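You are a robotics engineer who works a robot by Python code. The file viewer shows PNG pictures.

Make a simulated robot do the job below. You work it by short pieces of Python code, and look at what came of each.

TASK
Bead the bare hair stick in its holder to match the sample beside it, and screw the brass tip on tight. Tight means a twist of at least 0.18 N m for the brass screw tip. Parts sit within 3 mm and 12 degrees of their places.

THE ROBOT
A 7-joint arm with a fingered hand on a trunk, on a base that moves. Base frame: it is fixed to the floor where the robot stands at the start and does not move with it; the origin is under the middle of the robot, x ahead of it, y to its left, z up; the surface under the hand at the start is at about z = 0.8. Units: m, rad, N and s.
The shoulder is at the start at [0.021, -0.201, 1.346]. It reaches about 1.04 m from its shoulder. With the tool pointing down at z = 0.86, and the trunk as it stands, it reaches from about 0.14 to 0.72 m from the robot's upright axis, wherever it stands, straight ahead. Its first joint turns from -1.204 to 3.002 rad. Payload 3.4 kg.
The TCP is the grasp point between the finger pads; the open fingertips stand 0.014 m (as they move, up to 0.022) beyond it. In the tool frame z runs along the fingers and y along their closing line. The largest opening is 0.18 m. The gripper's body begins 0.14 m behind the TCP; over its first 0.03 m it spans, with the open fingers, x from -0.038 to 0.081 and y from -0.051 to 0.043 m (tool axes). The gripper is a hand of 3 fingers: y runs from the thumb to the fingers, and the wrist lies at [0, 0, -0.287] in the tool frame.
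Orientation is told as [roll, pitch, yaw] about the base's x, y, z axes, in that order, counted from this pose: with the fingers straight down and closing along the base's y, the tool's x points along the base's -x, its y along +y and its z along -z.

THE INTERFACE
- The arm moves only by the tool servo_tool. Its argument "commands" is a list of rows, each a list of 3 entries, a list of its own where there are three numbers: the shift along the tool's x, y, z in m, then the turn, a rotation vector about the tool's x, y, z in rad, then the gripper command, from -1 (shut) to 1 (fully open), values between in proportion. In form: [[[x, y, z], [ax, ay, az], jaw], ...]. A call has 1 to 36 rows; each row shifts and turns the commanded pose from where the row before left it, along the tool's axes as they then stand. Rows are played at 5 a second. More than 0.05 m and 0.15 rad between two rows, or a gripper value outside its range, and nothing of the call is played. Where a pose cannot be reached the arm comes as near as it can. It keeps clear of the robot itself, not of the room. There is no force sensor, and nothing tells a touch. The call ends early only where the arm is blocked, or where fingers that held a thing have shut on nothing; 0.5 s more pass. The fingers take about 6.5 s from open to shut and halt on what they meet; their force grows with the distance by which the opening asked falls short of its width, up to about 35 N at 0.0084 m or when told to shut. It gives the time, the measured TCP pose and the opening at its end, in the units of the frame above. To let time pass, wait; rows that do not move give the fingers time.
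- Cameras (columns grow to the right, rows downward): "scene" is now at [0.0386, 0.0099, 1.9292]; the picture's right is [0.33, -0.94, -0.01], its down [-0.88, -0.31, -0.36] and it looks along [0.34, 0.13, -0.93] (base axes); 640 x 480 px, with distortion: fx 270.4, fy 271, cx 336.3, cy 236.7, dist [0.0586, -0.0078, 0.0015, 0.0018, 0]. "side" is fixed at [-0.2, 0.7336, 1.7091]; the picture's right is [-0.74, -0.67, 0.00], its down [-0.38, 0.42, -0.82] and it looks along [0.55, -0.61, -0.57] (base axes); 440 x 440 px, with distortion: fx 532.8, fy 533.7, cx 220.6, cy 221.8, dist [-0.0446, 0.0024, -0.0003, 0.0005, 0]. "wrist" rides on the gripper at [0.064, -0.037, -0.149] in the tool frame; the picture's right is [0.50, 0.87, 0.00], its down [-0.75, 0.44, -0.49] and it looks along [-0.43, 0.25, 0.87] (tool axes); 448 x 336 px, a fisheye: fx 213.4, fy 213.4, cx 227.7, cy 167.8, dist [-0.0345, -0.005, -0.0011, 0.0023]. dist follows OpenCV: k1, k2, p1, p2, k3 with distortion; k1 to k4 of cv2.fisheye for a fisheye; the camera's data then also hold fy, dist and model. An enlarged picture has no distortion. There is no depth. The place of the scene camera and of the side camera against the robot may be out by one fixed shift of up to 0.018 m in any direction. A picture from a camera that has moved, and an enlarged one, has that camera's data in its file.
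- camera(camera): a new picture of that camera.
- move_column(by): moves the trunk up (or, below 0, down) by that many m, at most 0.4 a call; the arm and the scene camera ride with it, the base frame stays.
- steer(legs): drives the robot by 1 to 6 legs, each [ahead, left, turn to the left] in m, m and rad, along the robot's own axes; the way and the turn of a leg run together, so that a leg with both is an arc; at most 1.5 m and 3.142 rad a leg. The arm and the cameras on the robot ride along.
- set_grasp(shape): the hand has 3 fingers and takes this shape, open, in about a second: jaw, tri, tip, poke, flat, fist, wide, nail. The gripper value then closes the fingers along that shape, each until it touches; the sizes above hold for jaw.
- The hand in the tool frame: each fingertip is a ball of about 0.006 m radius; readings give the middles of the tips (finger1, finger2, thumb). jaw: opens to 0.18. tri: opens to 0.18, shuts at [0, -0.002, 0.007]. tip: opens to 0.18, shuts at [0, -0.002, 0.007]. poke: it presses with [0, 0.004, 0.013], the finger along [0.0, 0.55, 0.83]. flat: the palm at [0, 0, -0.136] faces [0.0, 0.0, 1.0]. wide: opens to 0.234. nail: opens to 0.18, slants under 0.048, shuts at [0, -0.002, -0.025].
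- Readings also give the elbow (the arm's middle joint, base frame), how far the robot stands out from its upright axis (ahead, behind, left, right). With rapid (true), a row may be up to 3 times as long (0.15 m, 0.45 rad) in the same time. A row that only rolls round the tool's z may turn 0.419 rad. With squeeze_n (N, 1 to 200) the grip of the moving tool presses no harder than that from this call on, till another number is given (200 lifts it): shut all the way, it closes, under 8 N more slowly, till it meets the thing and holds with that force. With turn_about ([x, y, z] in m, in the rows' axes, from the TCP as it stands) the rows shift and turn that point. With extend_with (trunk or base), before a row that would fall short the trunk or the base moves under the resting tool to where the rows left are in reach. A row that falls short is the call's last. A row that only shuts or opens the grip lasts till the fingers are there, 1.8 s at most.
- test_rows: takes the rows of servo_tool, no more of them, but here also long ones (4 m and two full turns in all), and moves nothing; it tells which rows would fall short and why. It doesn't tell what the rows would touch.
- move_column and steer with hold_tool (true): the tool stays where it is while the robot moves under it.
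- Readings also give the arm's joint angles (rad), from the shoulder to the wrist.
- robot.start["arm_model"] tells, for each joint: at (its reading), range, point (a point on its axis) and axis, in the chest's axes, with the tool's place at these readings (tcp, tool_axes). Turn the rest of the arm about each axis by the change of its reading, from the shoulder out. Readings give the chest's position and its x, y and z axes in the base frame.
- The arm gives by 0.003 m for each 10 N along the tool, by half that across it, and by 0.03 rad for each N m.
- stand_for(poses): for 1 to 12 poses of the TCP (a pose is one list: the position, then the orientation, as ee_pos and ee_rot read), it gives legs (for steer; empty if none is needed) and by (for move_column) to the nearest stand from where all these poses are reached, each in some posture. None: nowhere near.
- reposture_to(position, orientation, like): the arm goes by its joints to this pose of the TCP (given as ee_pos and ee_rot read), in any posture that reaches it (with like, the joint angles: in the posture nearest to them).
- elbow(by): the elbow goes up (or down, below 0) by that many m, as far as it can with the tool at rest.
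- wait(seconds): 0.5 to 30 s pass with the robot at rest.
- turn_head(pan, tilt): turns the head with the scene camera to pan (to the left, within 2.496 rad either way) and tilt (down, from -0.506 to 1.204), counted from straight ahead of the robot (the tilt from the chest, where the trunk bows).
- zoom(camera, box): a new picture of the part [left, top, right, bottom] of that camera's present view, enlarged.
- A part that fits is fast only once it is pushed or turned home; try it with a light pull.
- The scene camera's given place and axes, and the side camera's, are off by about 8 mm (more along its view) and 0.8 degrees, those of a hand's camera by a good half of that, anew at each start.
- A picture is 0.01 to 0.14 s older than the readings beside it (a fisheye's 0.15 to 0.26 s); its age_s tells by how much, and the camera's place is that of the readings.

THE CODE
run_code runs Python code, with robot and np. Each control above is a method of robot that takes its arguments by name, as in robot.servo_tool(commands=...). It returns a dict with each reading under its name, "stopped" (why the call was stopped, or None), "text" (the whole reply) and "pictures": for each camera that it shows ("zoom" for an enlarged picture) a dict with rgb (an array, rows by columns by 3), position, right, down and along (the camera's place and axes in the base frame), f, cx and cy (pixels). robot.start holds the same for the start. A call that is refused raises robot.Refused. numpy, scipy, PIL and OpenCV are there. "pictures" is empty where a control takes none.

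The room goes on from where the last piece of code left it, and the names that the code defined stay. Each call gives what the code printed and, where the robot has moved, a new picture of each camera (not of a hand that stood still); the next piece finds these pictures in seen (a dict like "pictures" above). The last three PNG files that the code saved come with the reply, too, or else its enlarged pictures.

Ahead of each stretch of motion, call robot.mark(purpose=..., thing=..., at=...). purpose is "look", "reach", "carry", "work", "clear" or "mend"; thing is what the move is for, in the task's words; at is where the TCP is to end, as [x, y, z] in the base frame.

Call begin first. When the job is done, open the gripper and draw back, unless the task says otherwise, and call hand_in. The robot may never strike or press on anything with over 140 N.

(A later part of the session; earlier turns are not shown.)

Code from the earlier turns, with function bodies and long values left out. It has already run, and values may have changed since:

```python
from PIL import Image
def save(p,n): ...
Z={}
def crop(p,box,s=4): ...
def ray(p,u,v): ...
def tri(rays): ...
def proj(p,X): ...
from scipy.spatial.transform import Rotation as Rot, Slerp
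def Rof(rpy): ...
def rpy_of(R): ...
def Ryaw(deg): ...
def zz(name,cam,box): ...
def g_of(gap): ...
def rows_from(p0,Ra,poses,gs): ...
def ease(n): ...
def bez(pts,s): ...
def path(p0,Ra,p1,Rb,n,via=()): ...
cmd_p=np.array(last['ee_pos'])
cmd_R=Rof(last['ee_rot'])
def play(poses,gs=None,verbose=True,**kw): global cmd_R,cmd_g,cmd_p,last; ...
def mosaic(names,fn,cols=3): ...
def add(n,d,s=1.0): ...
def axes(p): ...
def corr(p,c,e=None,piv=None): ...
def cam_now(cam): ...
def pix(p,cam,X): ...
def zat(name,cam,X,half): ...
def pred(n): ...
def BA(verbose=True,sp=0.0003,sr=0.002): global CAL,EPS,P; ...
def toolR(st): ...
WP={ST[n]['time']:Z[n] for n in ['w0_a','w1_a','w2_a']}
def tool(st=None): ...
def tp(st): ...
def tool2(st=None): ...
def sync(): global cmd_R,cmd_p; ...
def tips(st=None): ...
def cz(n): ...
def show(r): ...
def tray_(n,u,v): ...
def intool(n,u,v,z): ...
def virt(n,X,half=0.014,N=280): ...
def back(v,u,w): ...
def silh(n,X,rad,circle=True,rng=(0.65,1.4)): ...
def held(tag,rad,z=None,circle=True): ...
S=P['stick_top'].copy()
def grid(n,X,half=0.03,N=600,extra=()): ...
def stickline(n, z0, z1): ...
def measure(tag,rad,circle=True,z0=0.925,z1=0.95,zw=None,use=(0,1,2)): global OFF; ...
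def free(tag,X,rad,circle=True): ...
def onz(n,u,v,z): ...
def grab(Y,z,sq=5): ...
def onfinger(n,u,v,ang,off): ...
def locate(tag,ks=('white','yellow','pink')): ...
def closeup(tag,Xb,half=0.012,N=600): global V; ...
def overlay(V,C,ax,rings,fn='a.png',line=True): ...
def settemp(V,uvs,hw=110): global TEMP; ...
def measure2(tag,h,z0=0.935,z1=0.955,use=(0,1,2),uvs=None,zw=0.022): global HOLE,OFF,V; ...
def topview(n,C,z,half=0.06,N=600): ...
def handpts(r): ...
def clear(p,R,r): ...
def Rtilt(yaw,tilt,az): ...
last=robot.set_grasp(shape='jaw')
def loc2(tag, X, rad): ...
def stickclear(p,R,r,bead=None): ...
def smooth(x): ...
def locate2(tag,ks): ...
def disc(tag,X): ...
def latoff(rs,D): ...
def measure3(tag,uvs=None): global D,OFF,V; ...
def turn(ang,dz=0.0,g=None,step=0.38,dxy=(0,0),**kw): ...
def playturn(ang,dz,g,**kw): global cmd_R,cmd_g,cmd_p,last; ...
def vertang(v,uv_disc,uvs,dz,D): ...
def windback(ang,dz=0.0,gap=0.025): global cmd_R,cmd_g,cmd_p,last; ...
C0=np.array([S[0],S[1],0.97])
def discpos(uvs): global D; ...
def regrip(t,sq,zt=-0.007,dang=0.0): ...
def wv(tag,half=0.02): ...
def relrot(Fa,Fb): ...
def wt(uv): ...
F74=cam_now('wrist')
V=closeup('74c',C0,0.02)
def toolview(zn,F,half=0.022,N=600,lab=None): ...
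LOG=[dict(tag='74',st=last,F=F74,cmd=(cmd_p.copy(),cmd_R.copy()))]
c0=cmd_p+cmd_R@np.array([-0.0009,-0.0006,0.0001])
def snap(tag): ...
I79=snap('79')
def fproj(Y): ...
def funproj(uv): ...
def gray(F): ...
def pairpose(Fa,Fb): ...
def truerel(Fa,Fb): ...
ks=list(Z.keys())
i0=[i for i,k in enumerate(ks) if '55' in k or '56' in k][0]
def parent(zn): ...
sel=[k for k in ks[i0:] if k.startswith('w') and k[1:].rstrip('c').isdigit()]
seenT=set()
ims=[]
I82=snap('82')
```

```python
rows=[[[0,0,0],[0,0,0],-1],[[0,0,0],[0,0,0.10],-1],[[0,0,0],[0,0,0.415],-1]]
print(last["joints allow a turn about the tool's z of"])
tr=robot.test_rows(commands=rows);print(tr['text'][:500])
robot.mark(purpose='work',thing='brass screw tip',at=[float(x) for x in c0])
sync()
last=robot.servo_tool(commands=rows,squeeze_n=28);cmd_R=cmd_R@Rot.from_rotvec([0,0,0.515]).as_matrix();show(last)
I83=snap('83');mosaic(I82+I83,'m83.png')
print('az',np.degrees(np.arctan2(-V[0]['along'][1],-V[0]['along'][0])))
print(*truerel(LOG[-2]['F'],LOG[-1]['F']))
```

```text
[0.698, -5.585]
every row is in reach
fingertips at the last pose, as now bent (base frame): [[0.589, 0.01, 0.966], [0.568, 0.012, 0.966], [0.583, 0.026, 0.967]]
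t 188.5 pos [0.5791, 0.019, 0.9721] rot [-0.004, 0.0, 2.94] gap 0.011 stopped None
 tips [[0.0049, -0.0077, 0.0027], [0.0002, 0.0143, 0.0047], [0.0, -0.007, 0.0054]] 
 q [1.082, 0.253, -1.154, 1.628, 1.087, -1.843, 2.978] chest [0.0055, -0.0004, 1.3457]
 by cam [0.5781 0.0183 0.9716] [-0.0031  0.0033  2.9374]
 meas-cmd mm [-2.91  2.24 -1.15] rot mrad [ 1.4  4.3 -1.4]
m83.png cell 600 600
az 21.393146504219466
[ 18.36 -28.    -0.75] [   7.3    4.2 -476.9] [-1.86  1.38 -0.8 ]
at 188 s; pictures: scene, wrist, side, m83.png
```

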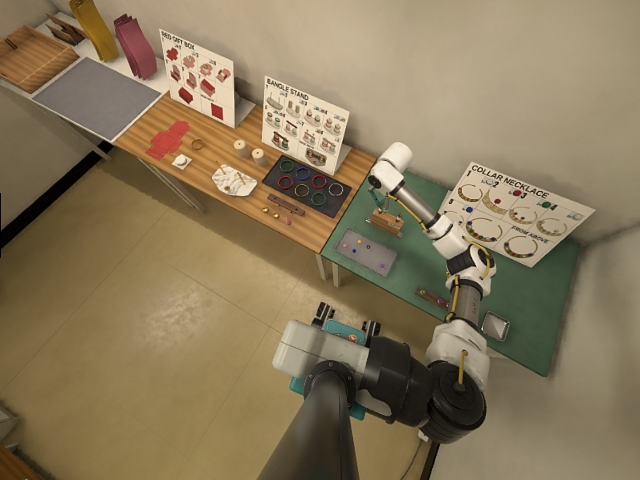

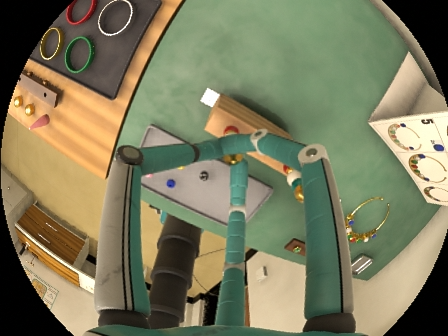

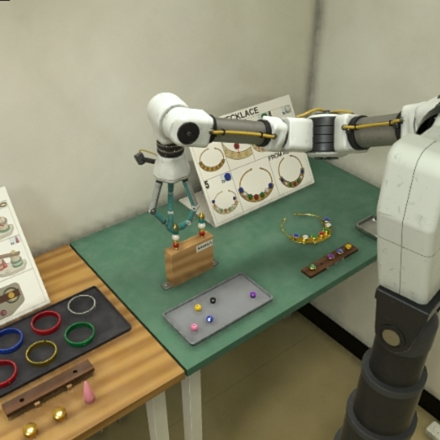

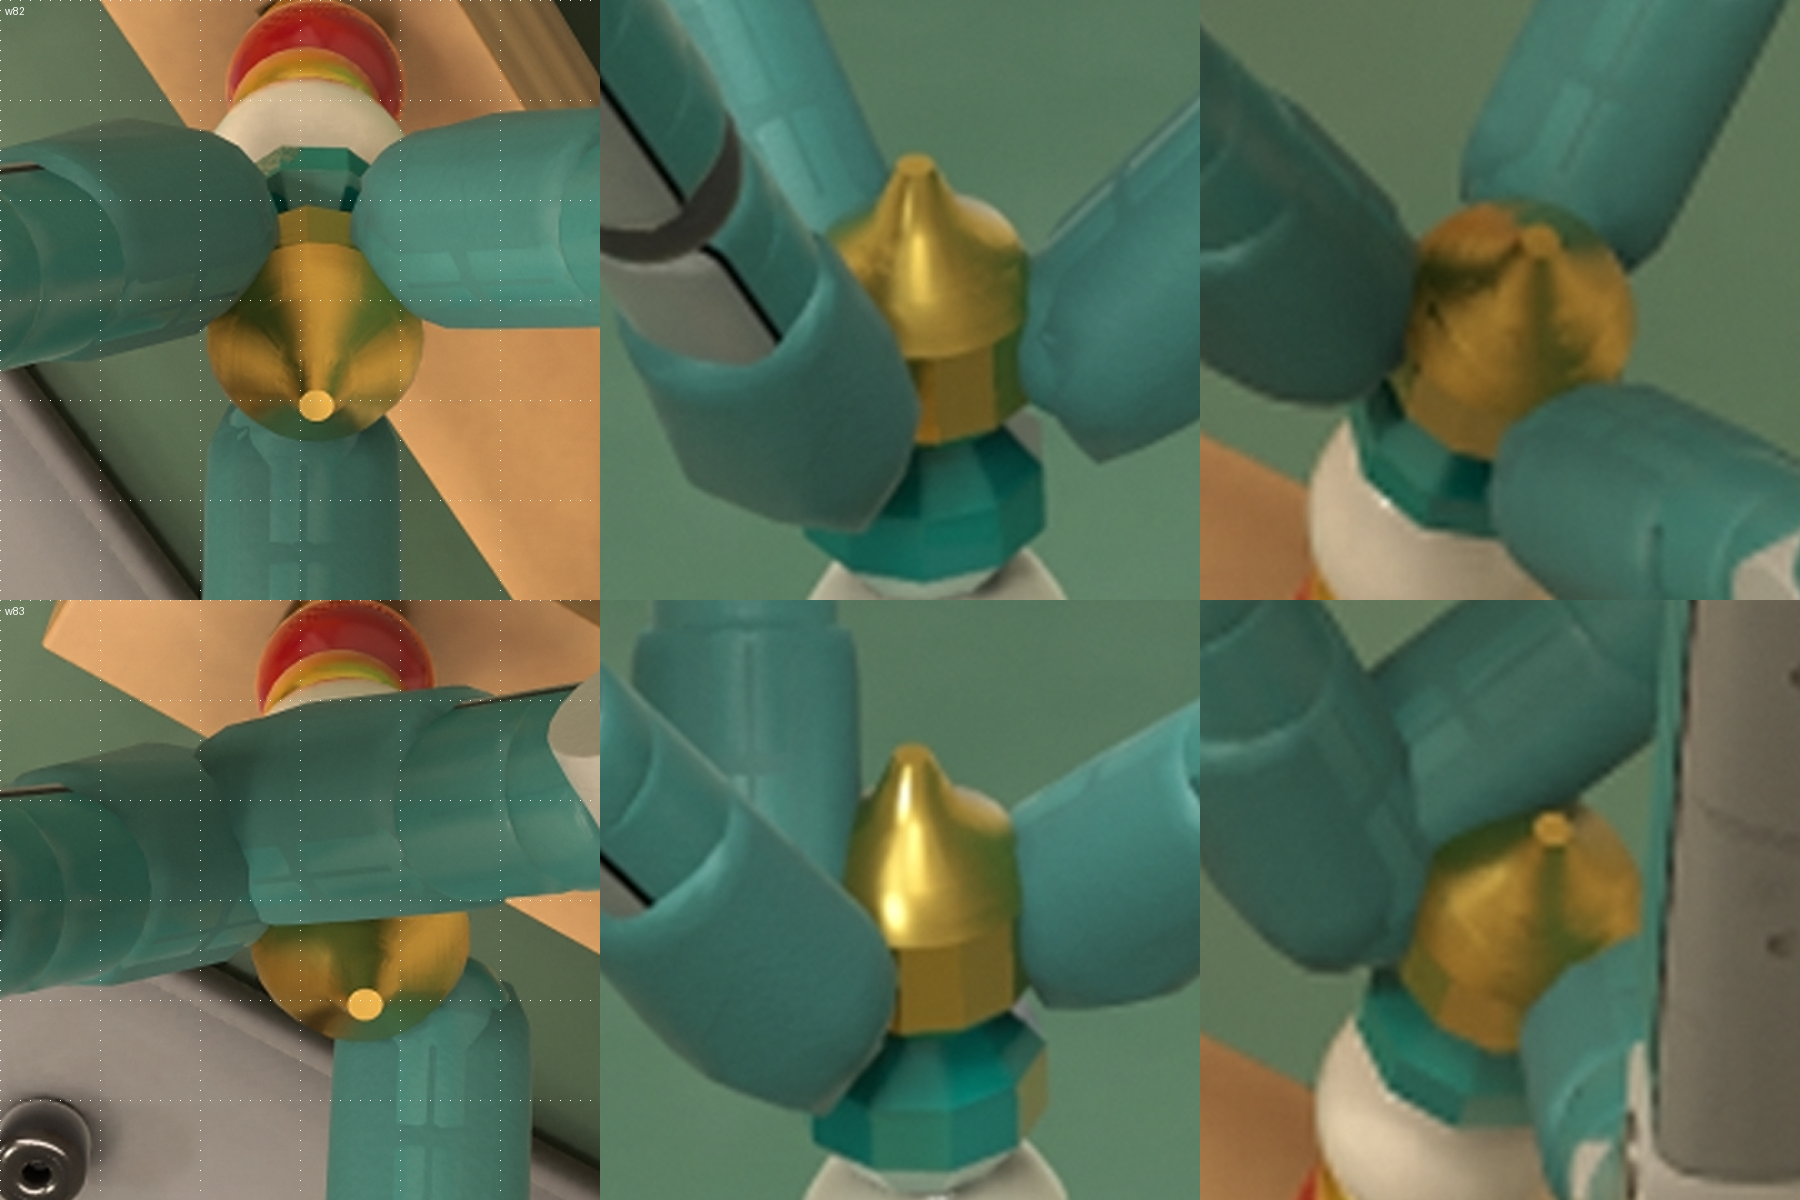

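```python
last=robot.wait(seconds=0.6);show(last)
I84=snap('84');mosaic(I83+I84,'m84.png')
print('az',np.degrees(np.arctan2(-V[0]['along'][1],-V[0]['along'][0])))
print(*truerel(LOG[-2]['F'],LOG[-1]['F']))
```

```text
t 189.1 pos [0.5774, 0.0178, 0.9721] rot [-0.004, -0.002, 2.938] gap 0.0105 stopped None
 tips [[0.005, -0.0096, 0.0021], [0.0008, 0.0133, 0.0041], [0.0004, -0.0073, 0.003]] 
 q [1.082, 0.255, -1.154, 1.628, 1.089, -1.845, 2.979] chest [0.0045, -0.0022, 1.3463]
 by cam [0.5769 0.0172 0.9711] [-0.004   0.0009  2.9375]
 meas-cmd mm [-4.37  1.09 -1.39] rot mrad [ 2.3  6.4 -2.3]
m84.png cell 600 600
az 20.69689149616728
[-1.86 -2.71 -0.37] [  0.6   3.2 -41.9] [-3.38  0.19 -0.16]
at 189 s; pictures: scene, wrist, side, m84.png
```

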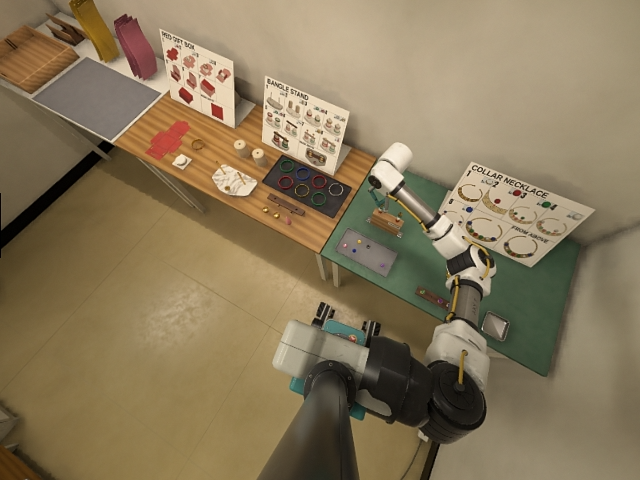

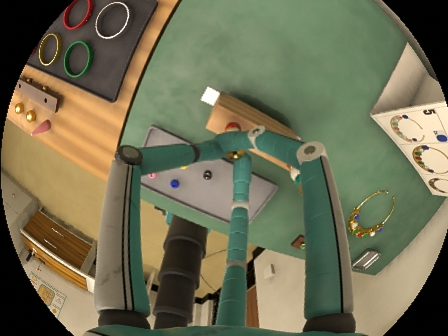

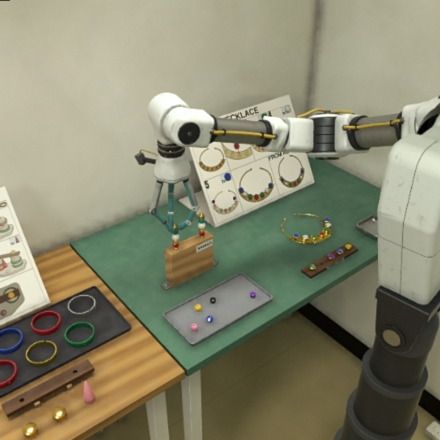

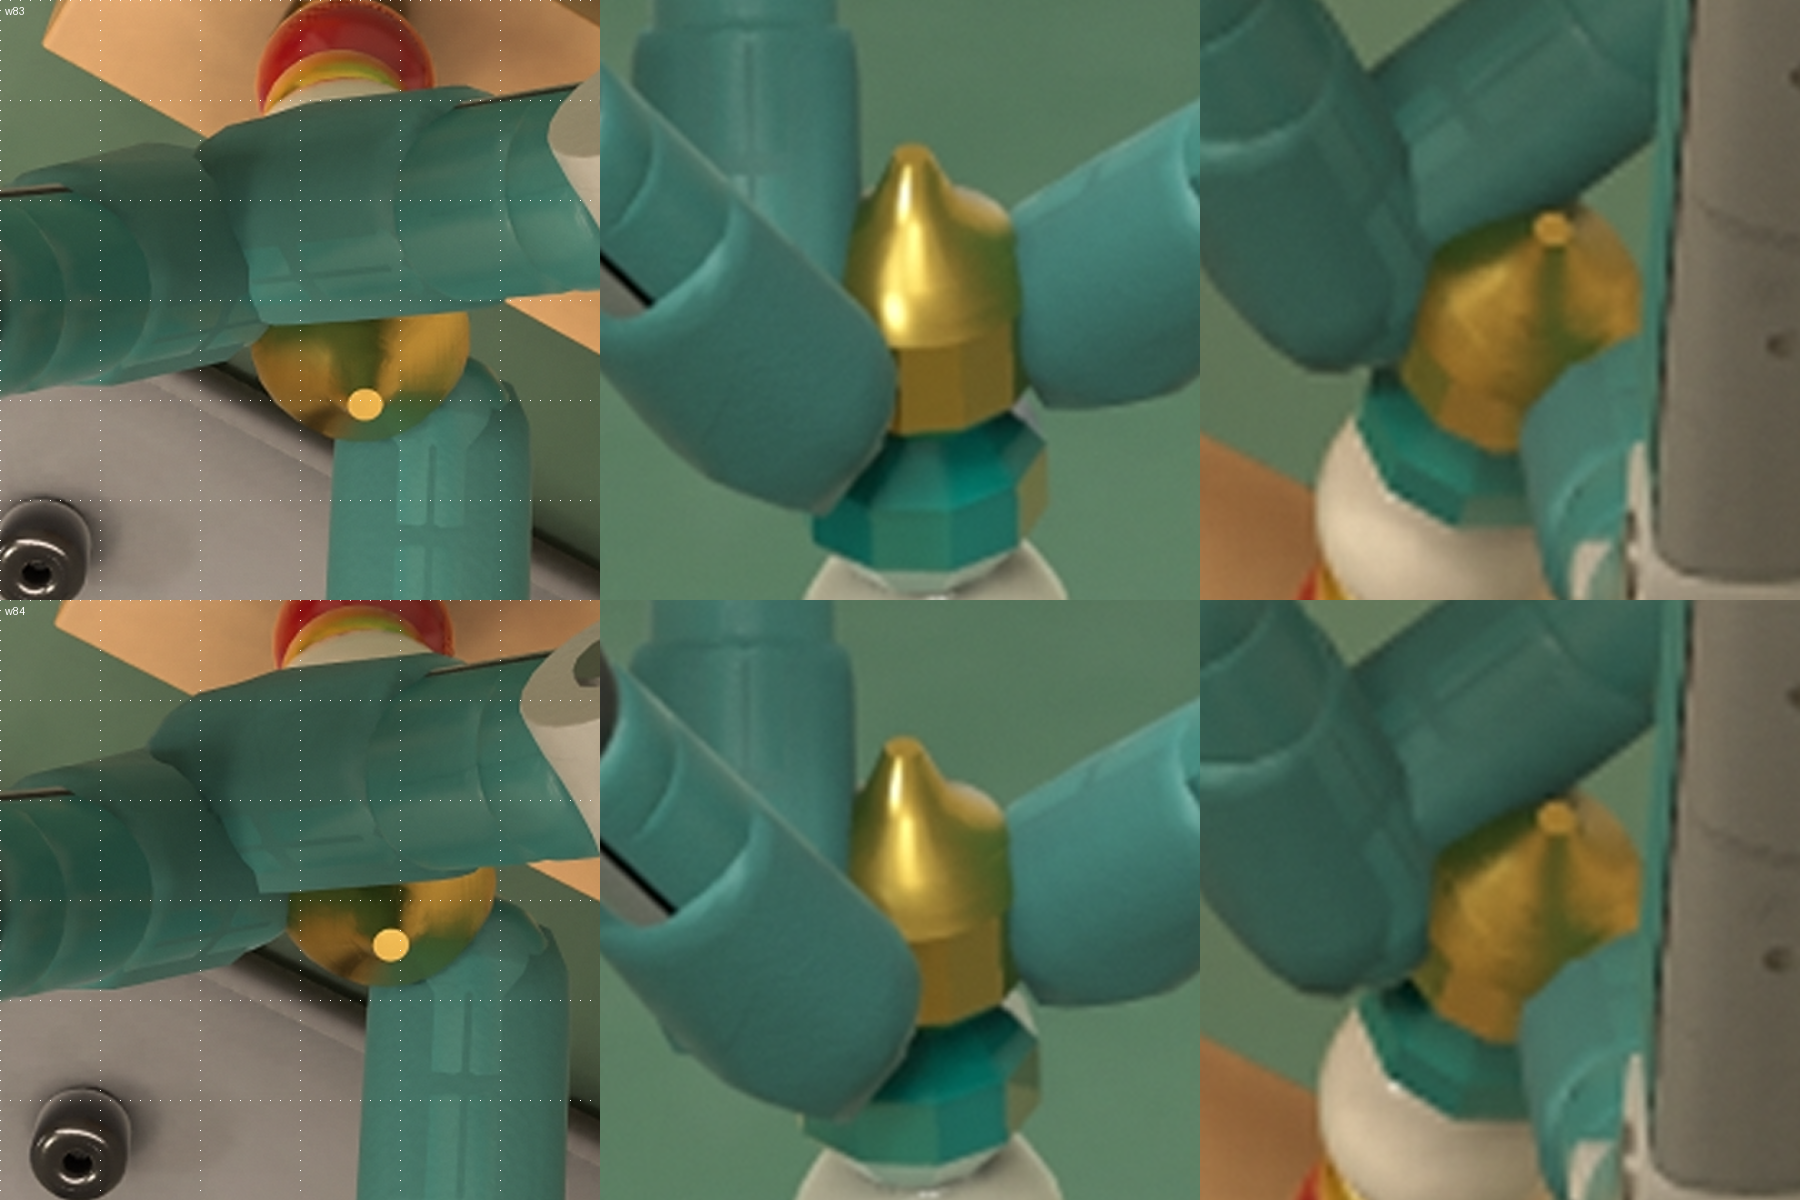

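```python
print(last['text'])
r_=robot.camera(camera='wrist');print({k:v for k,v in r_.items() if k!='pictures'})
I85=snap('85')
zat('side85b','side',C0+[0,0,0.05],60);zat('scene85b','scene',C0+[0,0,0.05],35)
mosaic(I85+[Image.fromarray(np.asarray(LOG[-1]['F']['rgb']).astype('uint8')[100:,80:370]).resize((600,488),Image.BICUBIC),'side85b','scene85b'],'m85.png')
for L in LOG[-3:]: print(L['tag'],L['F']['position'],L['F']['age_s'])
print(Z['w84']['position'],Z['w85']['position'])
```

```text
time: 189.1
ee_pos: [0.5774, 0.0178, 0.9721]
ee_rot: [-0.004, -0.002, 2.938]
finger_gap: 0.0105
shape: jaw
fingertips: [[0.005, -0.0096, 0.0021], [0.0008, 0.0133, 0.0041], [0.0004, -0.0073, 0.003]]
joint angles: [1.082, 0.255, -1.154, 1.628, 1.089, -1.845, 2.979]
elbow: [0.3626, -0.2673, 1.179]
trunk travel left (down, up): [-0.452, 0.091]
robot x, y, heading: [0.0026, 0.0016, -0.001]
stands out: [0.671, 0.256, 0.239, 0.346]
chest position: [0.0045, -0.0022, 1.3463]
chest axes: [[1.0, 0.0, -0.0068], [0.0, 1.0, 0.0014], [0.0068, -0.0014, 1.0]]
head pan, tilt: [0.339, 1.201]
{'stopped': None, 'text': 'taken', 'taken': ''}
m85.png cell 640 600
83 [0.6479 0.0413 1.1205] 0.223
84 [0.647  0.04   1.1199] 0.225
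85 [0.647  0.04   1.1199] 0.225
[0.647  0.04   1.1199] [0.647  0.04   1.1199]
at 189 s; pictures: m85.png
```

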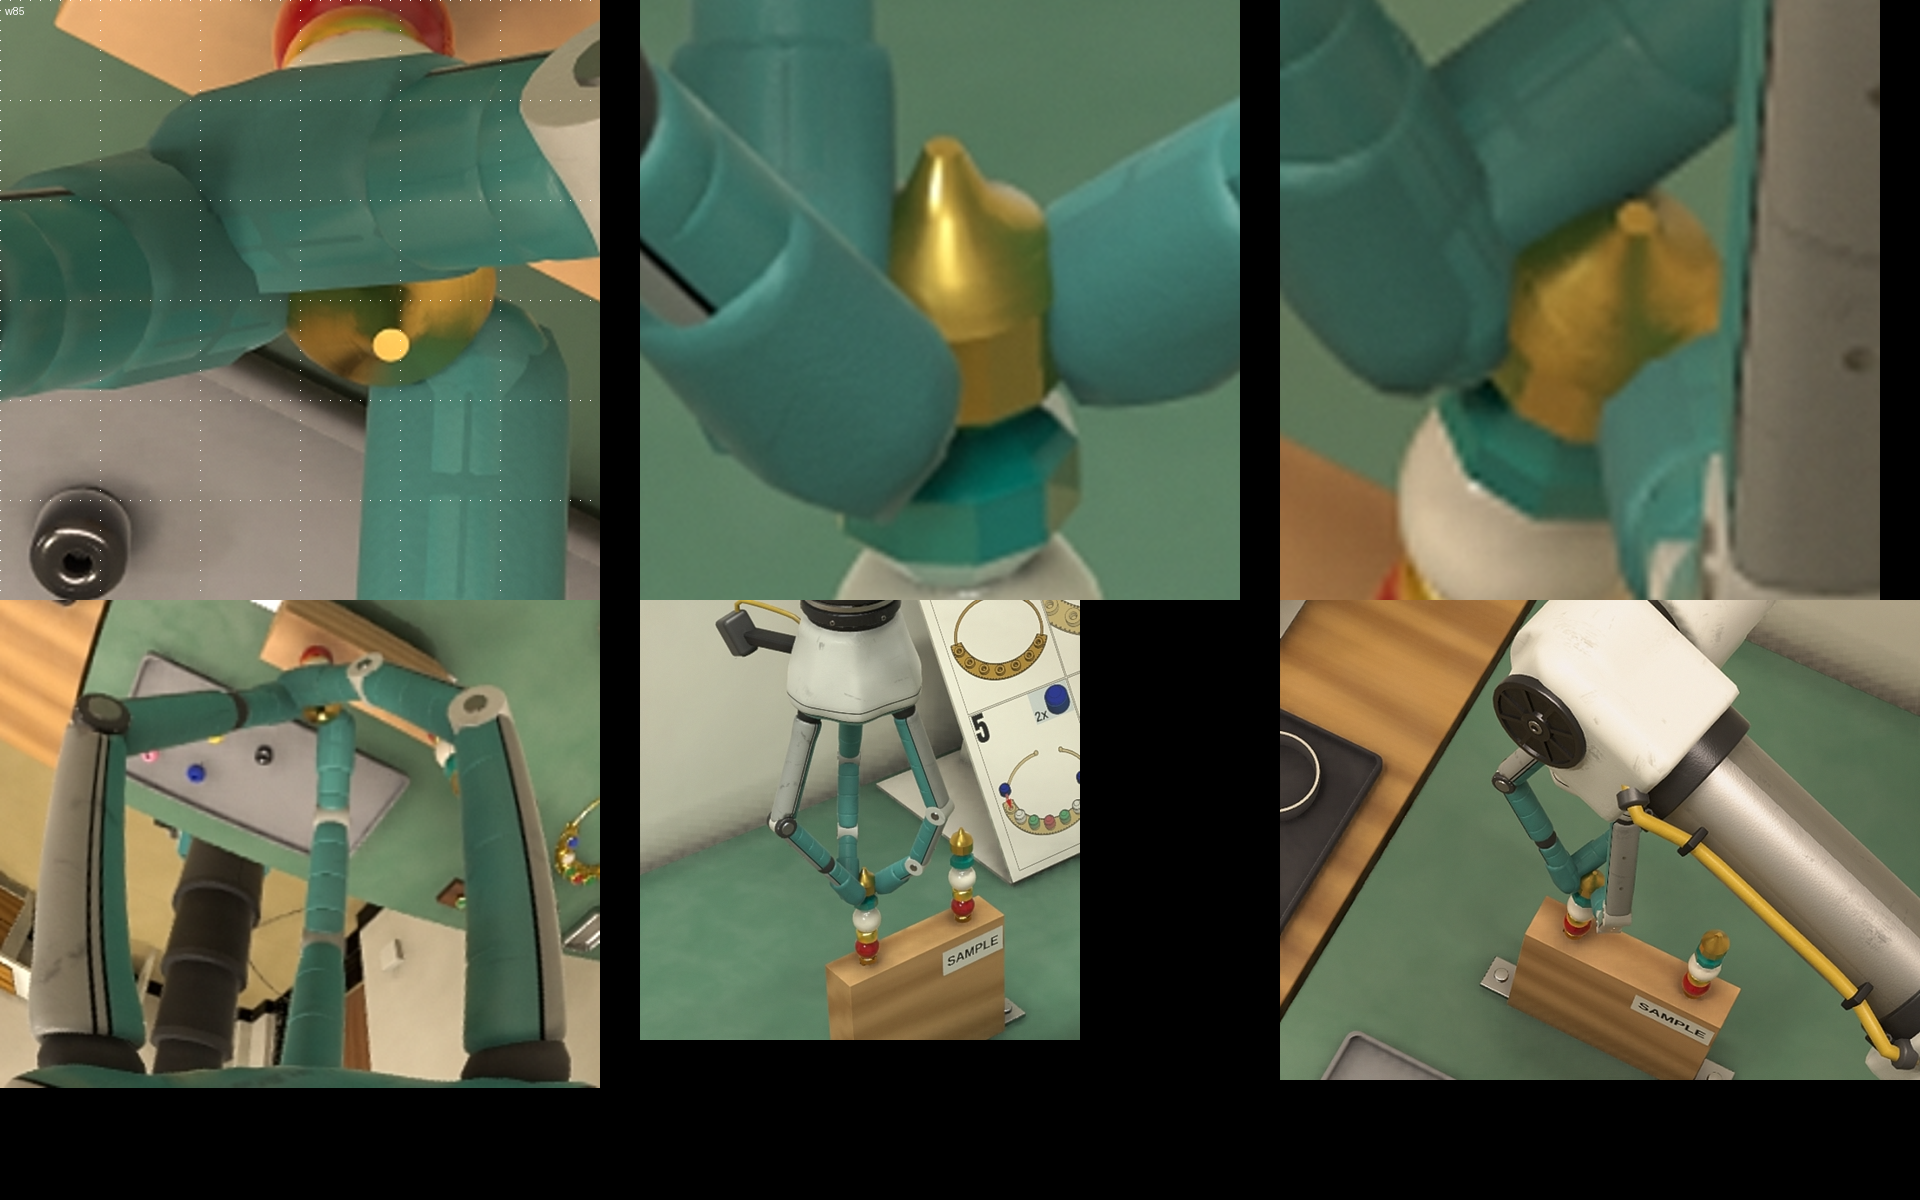

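```python
robot.mark(purpose='work',thing='brass screw tip',at=[float(x) for x in c0])
last=robot.servo_tool(commands=[[[0,0,0],[0,0,0],-1]],squeeze_n=8);show(last)
I86=snap('86');mosaic(I85+I86,'m86.png')
print('az',np.degrees(np.arctan2(-V[0]['along'][1],-V[0]['along'][0])))
print(*truerel(LOG[-2]['F'],LOG[-1]['F']))
print([Z[n+'86c']['age_s'] for n in ('w','side','scene')])
```

```text
t 189.8 pos [0.5783, 0.0204, 0.9734] rot [-0.004, 0.0, 2.94] gap 0.0103 stopped None
 tips [[0.0049, -0.0094, 0.003], [-0.0074, -0.0019, 0.0041], [0.0003, -0.0075, 0.0049]] 
 q [1.082, 0.253, -1.154, 1.627, 1.087, -1.843, 2.976] chest [0.0046, -0.0019, 1.3463]
 by cam [0.5786 0.0183 0.9717] [-0.0045  0.0026  2.938 ]
 meas-cmd mm [-3.03  2.93 -0.45] rot mrad [ 2.2  4.5 -1.1]
m86.png cell 600 600
az 21.833486771809092
[ 0.32 -0.05  0.11] [-0.1  0.1  0.6] [ 0.32 -0.1   0.12]
[0.223, 0.073, 0.026]
at 190 s; pictures: scene, wrist, side, m86.png
```

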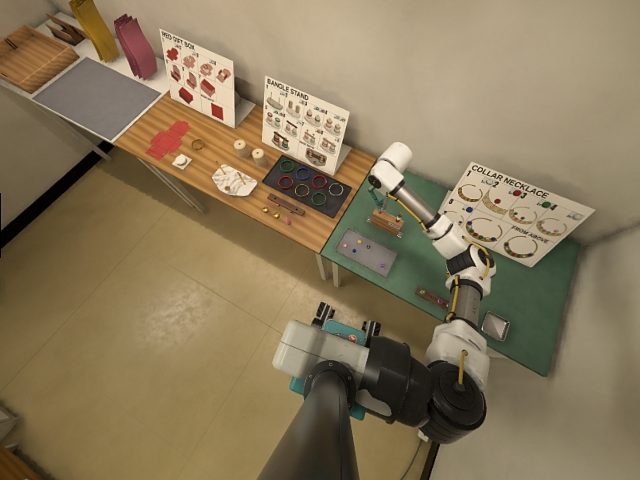

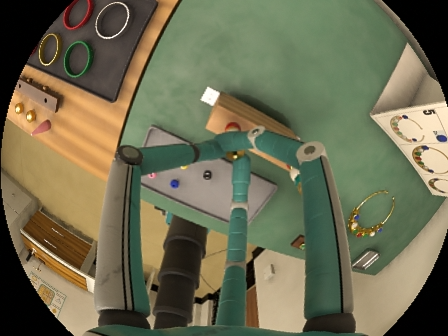

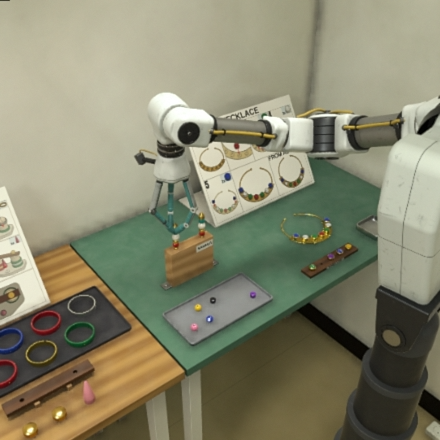

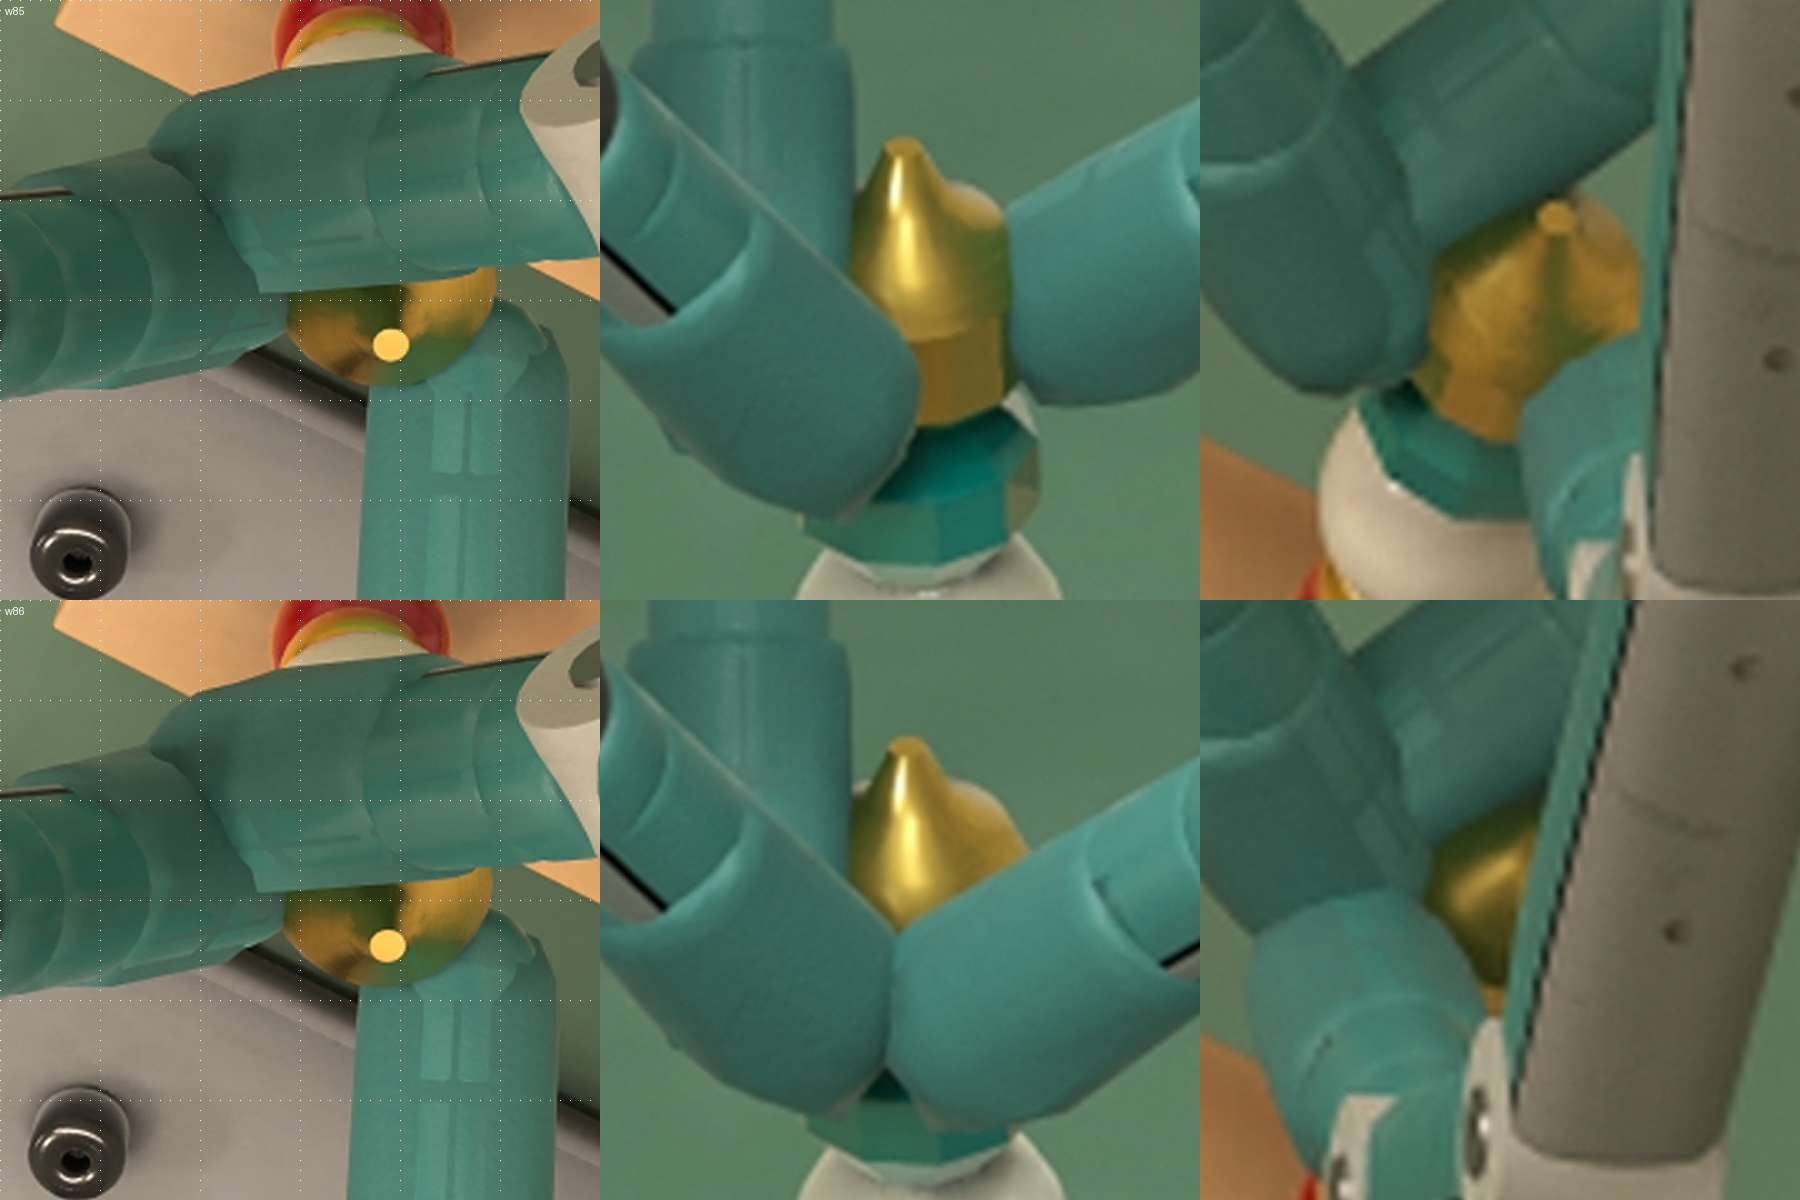

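```python
robot.mark(purpose='mend',thing='brass screw tip',at=[float(x) for x in c0])
cmd_g=g_of(0.032)
last=robot.servo_tool(commands=[[[0,0,0],[0,0,0],cmd_g]]*2);show(last)
I87=snap('87')
I74=[toolview('w74',F74)]+[Image.fromarray(virt(n,C0,0.02,600)['rgb']) for n in ['side74c','scene74c']]
mosaic(I74+I87,'m87.png')
print('az',np.degrees(np.arctan2(-V[0]['along'][1],-V[0]['along'][0])))
print(*truerel(LOG[-3]['F'],LOG[-1]['F']))
```

```text
t 190.9 pos [0.5814, 0.0162, 0.9723] rot [-0.004, 0.006, 2.94] gap 0.0315 stopped None
 tips [[0.0192, 0.011, 0.0073], [-0.0208, 0.0116, 0.0068], [0.0005, -0.0221, 0.0088]] 
 q [1.086, 0.253, -1.154, 1.625, 1.086, -1.845, 2.972] chest [0.005, -0.0022, 1.3457]
 by cam [0.5807 0.0152 0.9722] [-0.0028  0.0045  2.9398]
 meas-cmd mm [-0.45 -0.73 -0.73] rot mrad [ 0.5  0.8 -0.2]
m87.png cell 600 600
az 18.828988013478156
[ 2.93 -2.1   1.36] [-2.2 -3.1  2.4] [ 3.5  -2.6   1.23]
at 191 s; pictures: scene, wrist, side, m87.png
```

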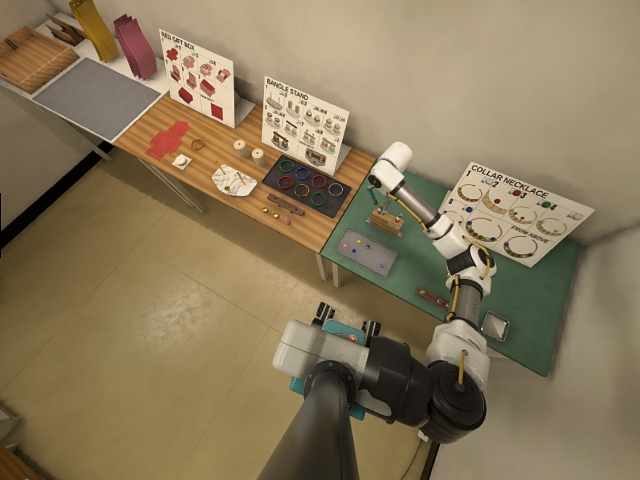

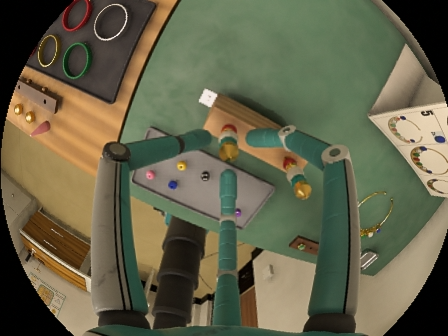

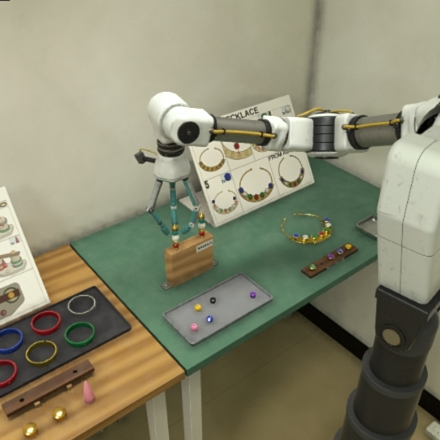

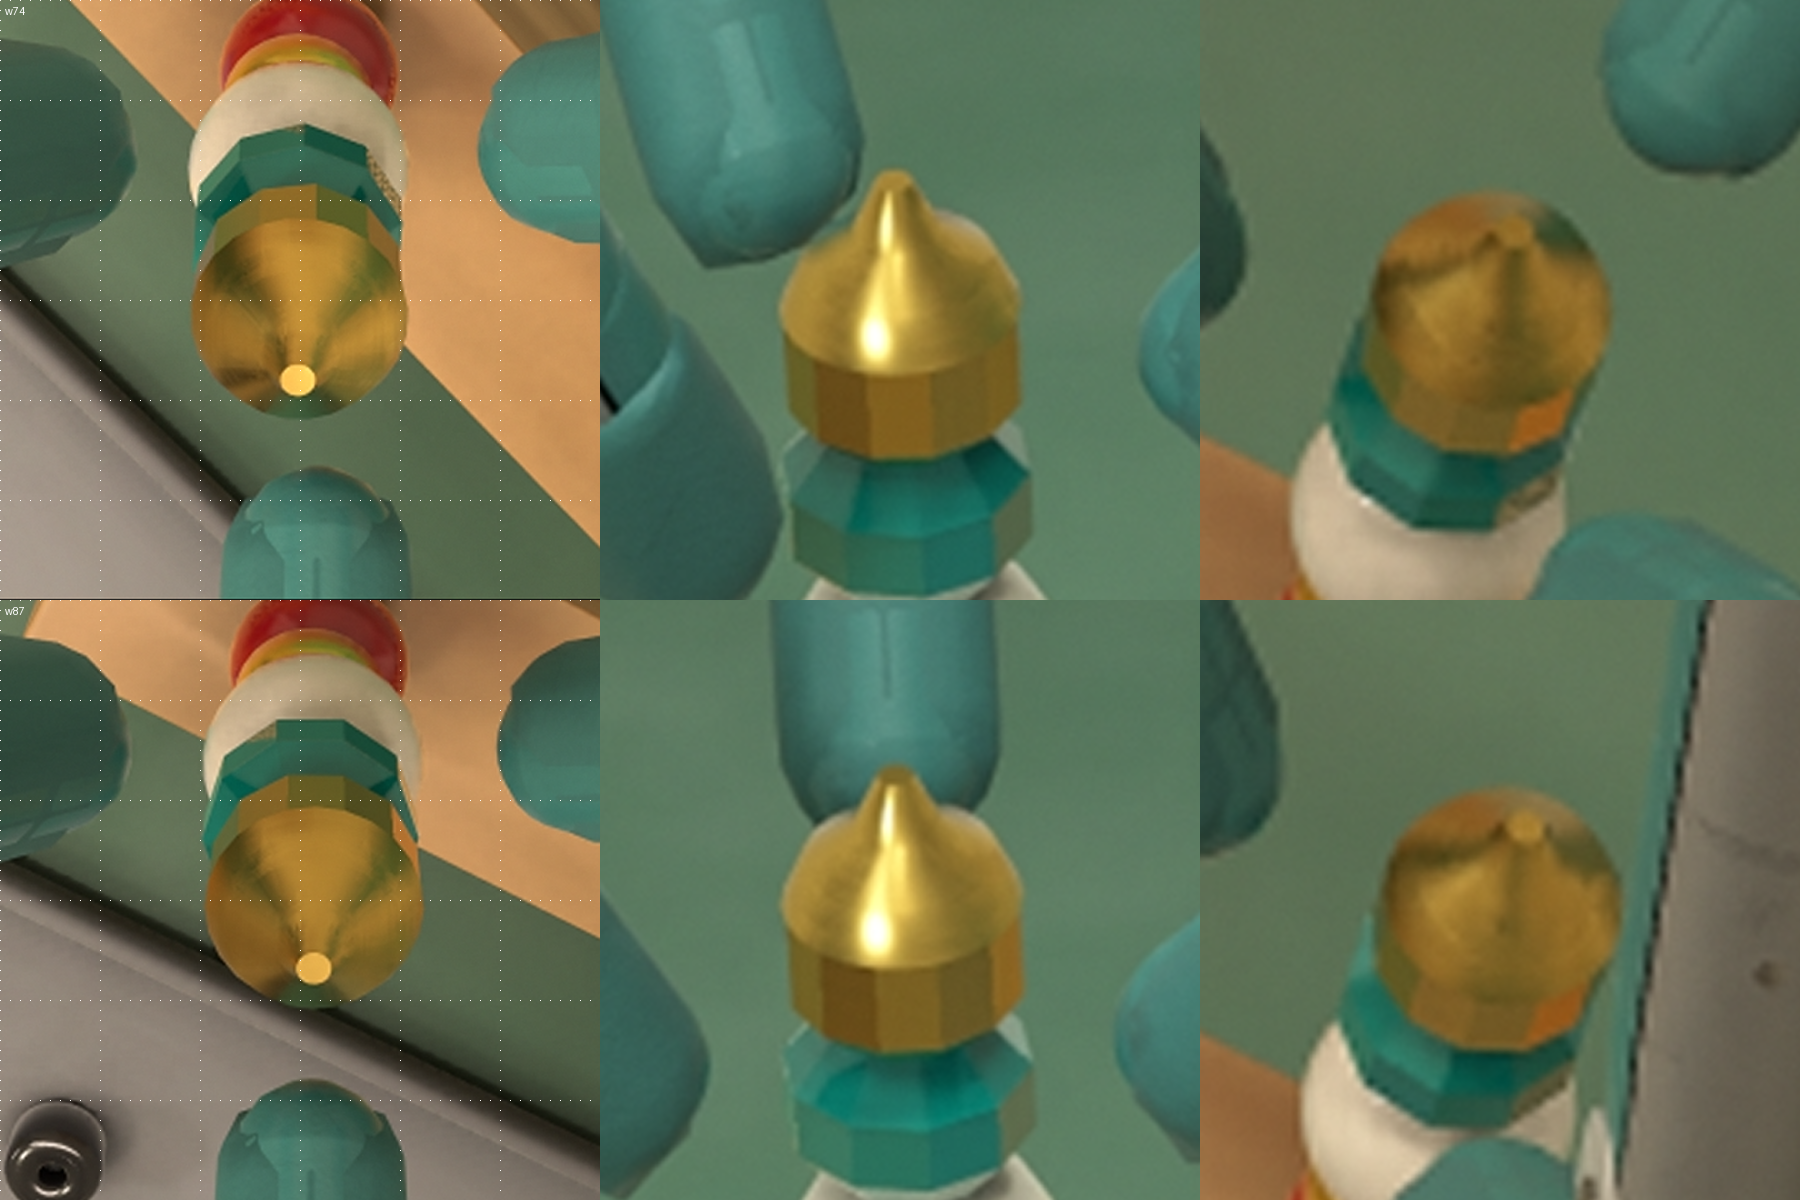

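```python
sync()
c0=np.array([0.5817,0.0156,0.9730]);A_=np.radians(135)
robot.mark(purpose='reach',thing='brass screw tip',at=[float(x) for x in c0])
w=np.array([0.5,1,1,1,1,1,0.5,0]);s_=np.cumsum(w)/w.sum()
ps=[(cmd_p+(c0-cmd_p)*s,cmd_R@Rot.from_rotvec([0,0,-A_*s]).as_matrix()) for s in s_]
rows=[[[0,0,0],[0,0,float(-A_*k/w.sum())],g_of(0.029)] for k in w[:-1]]
R1=ps[-1][1];d_=R1.T@(c0-cmd_p)
rows.append([[float(x) for x in d_],[0,0,0],g_of(0.029)])
last=robot.servo_tool(commands=rows);cmd_p,cmd_R,cmd_g=c0.copy(),R1,g_of(0.029);show(last)
I88=snap('88');mosaic(I88,'m88.png')
print('az',np.degrees(np.arctan2(-V[0]['along'][1],-V[0]['along'][0])))
```

```text
t 192.8 pos [0.5816, 0.0158, 0.972] rot [0.0, -0.003, -0.982] gap 0.0291 stopped None
 tips [[0.0178, 0.0106, 0.0061], [-0.0178, 0.0104, 0.0067], [0.0002, -0.0198, 0.007]] 
 q [1.274, 0.319, -1.403, 1.634, 1.285, -1.658, 0.689] chest [0.0052, -0.0022, 1.3458]
 by cam [0.5801 0.0152 0.9728] [ 0.0013 -0.0016 -0.9829]
 meas-cmd mm [-0.86 -0.12 -0.62] rot mrad [-3.9  4.   4.6]
m88.png cell 600 600
az 153.98342206435967
at 193 s; pictures: scene, wrist, side, m88.png
```

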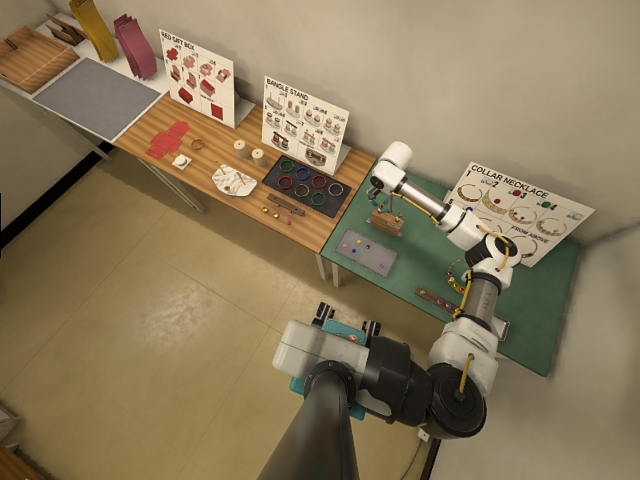

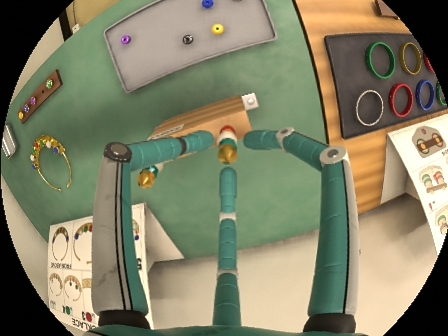

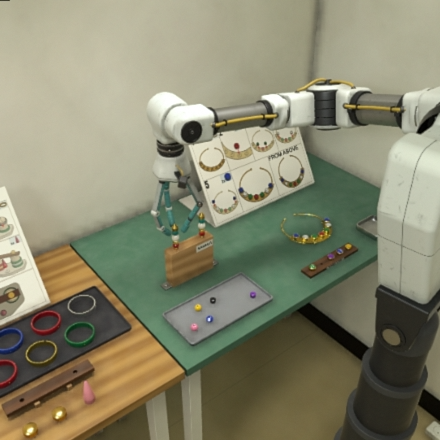

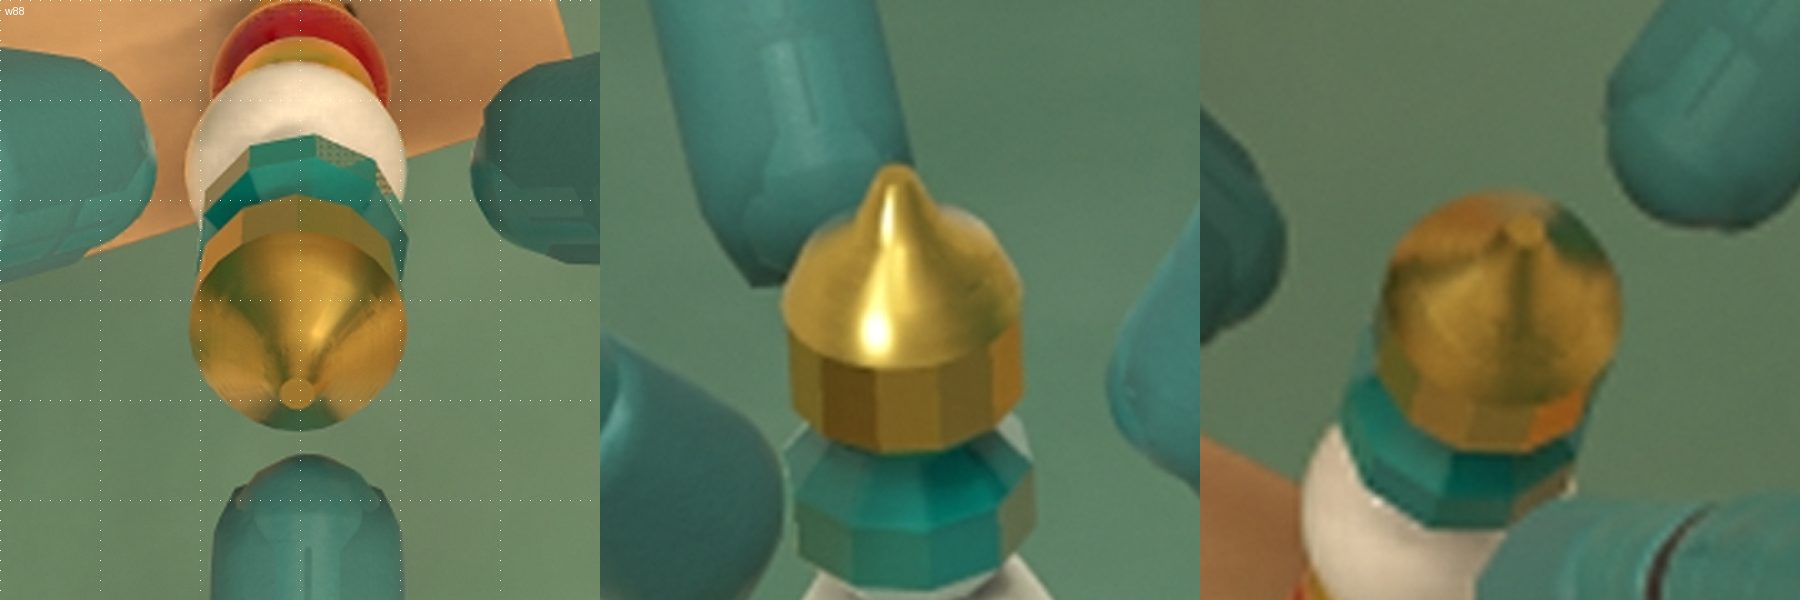

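```python
sync()
c0=cmd_p+cmd_R@np.array([-0.0013,-0.0004,0.0])
robot.mark(purpose='reach',thing='brass screw tip',at=[float(x) for x in c0])
r=play([(c0,cmd_R)]*4,[g_of(0.024),-1,-1,-1],squeeze_n=12)
I89=snap('89');mosaic(I88+I89,'m89.png')
print('az',np.degrees(np.arctan2(-V[0]['along'][1],-V[0]['along'][0])))
print(*truerel(LOG[-2]['F'],LOG[-1]['F']))
```

```text
t 194.7 pos [0.5813, 0.0149, 0.9725] rot [-0.001, -0.001, -0.986] gap 0.0128 stopped None
 tips [[0.0109, 0.0057, 0.007], [-0.0117, 0.0063, 0.0074], [-0.0001, -0.0102, 0.0056]] 
 q [1.274, 0.323, -1.401, 1.635, 1.285, -1.658, 0.691] chest [0.0051, -0.0024, 1.3458]
 by cam [0.5812 0.0139 0.9714] [ 0.001   0.0002 -0.9849]
 meas-cmd mm [ 0.04  0.24 -0.42] rot mrad [ 1.3  1.6 -3. ]
m89.png cell 600 600
az 154.45556668834922
[-0.01  0.    0.02] [-14.7   2.9  22.2] [ 0.25 -0.85  0.29]
at 195 s; pictures: scene, wrist, side, m89.png
```

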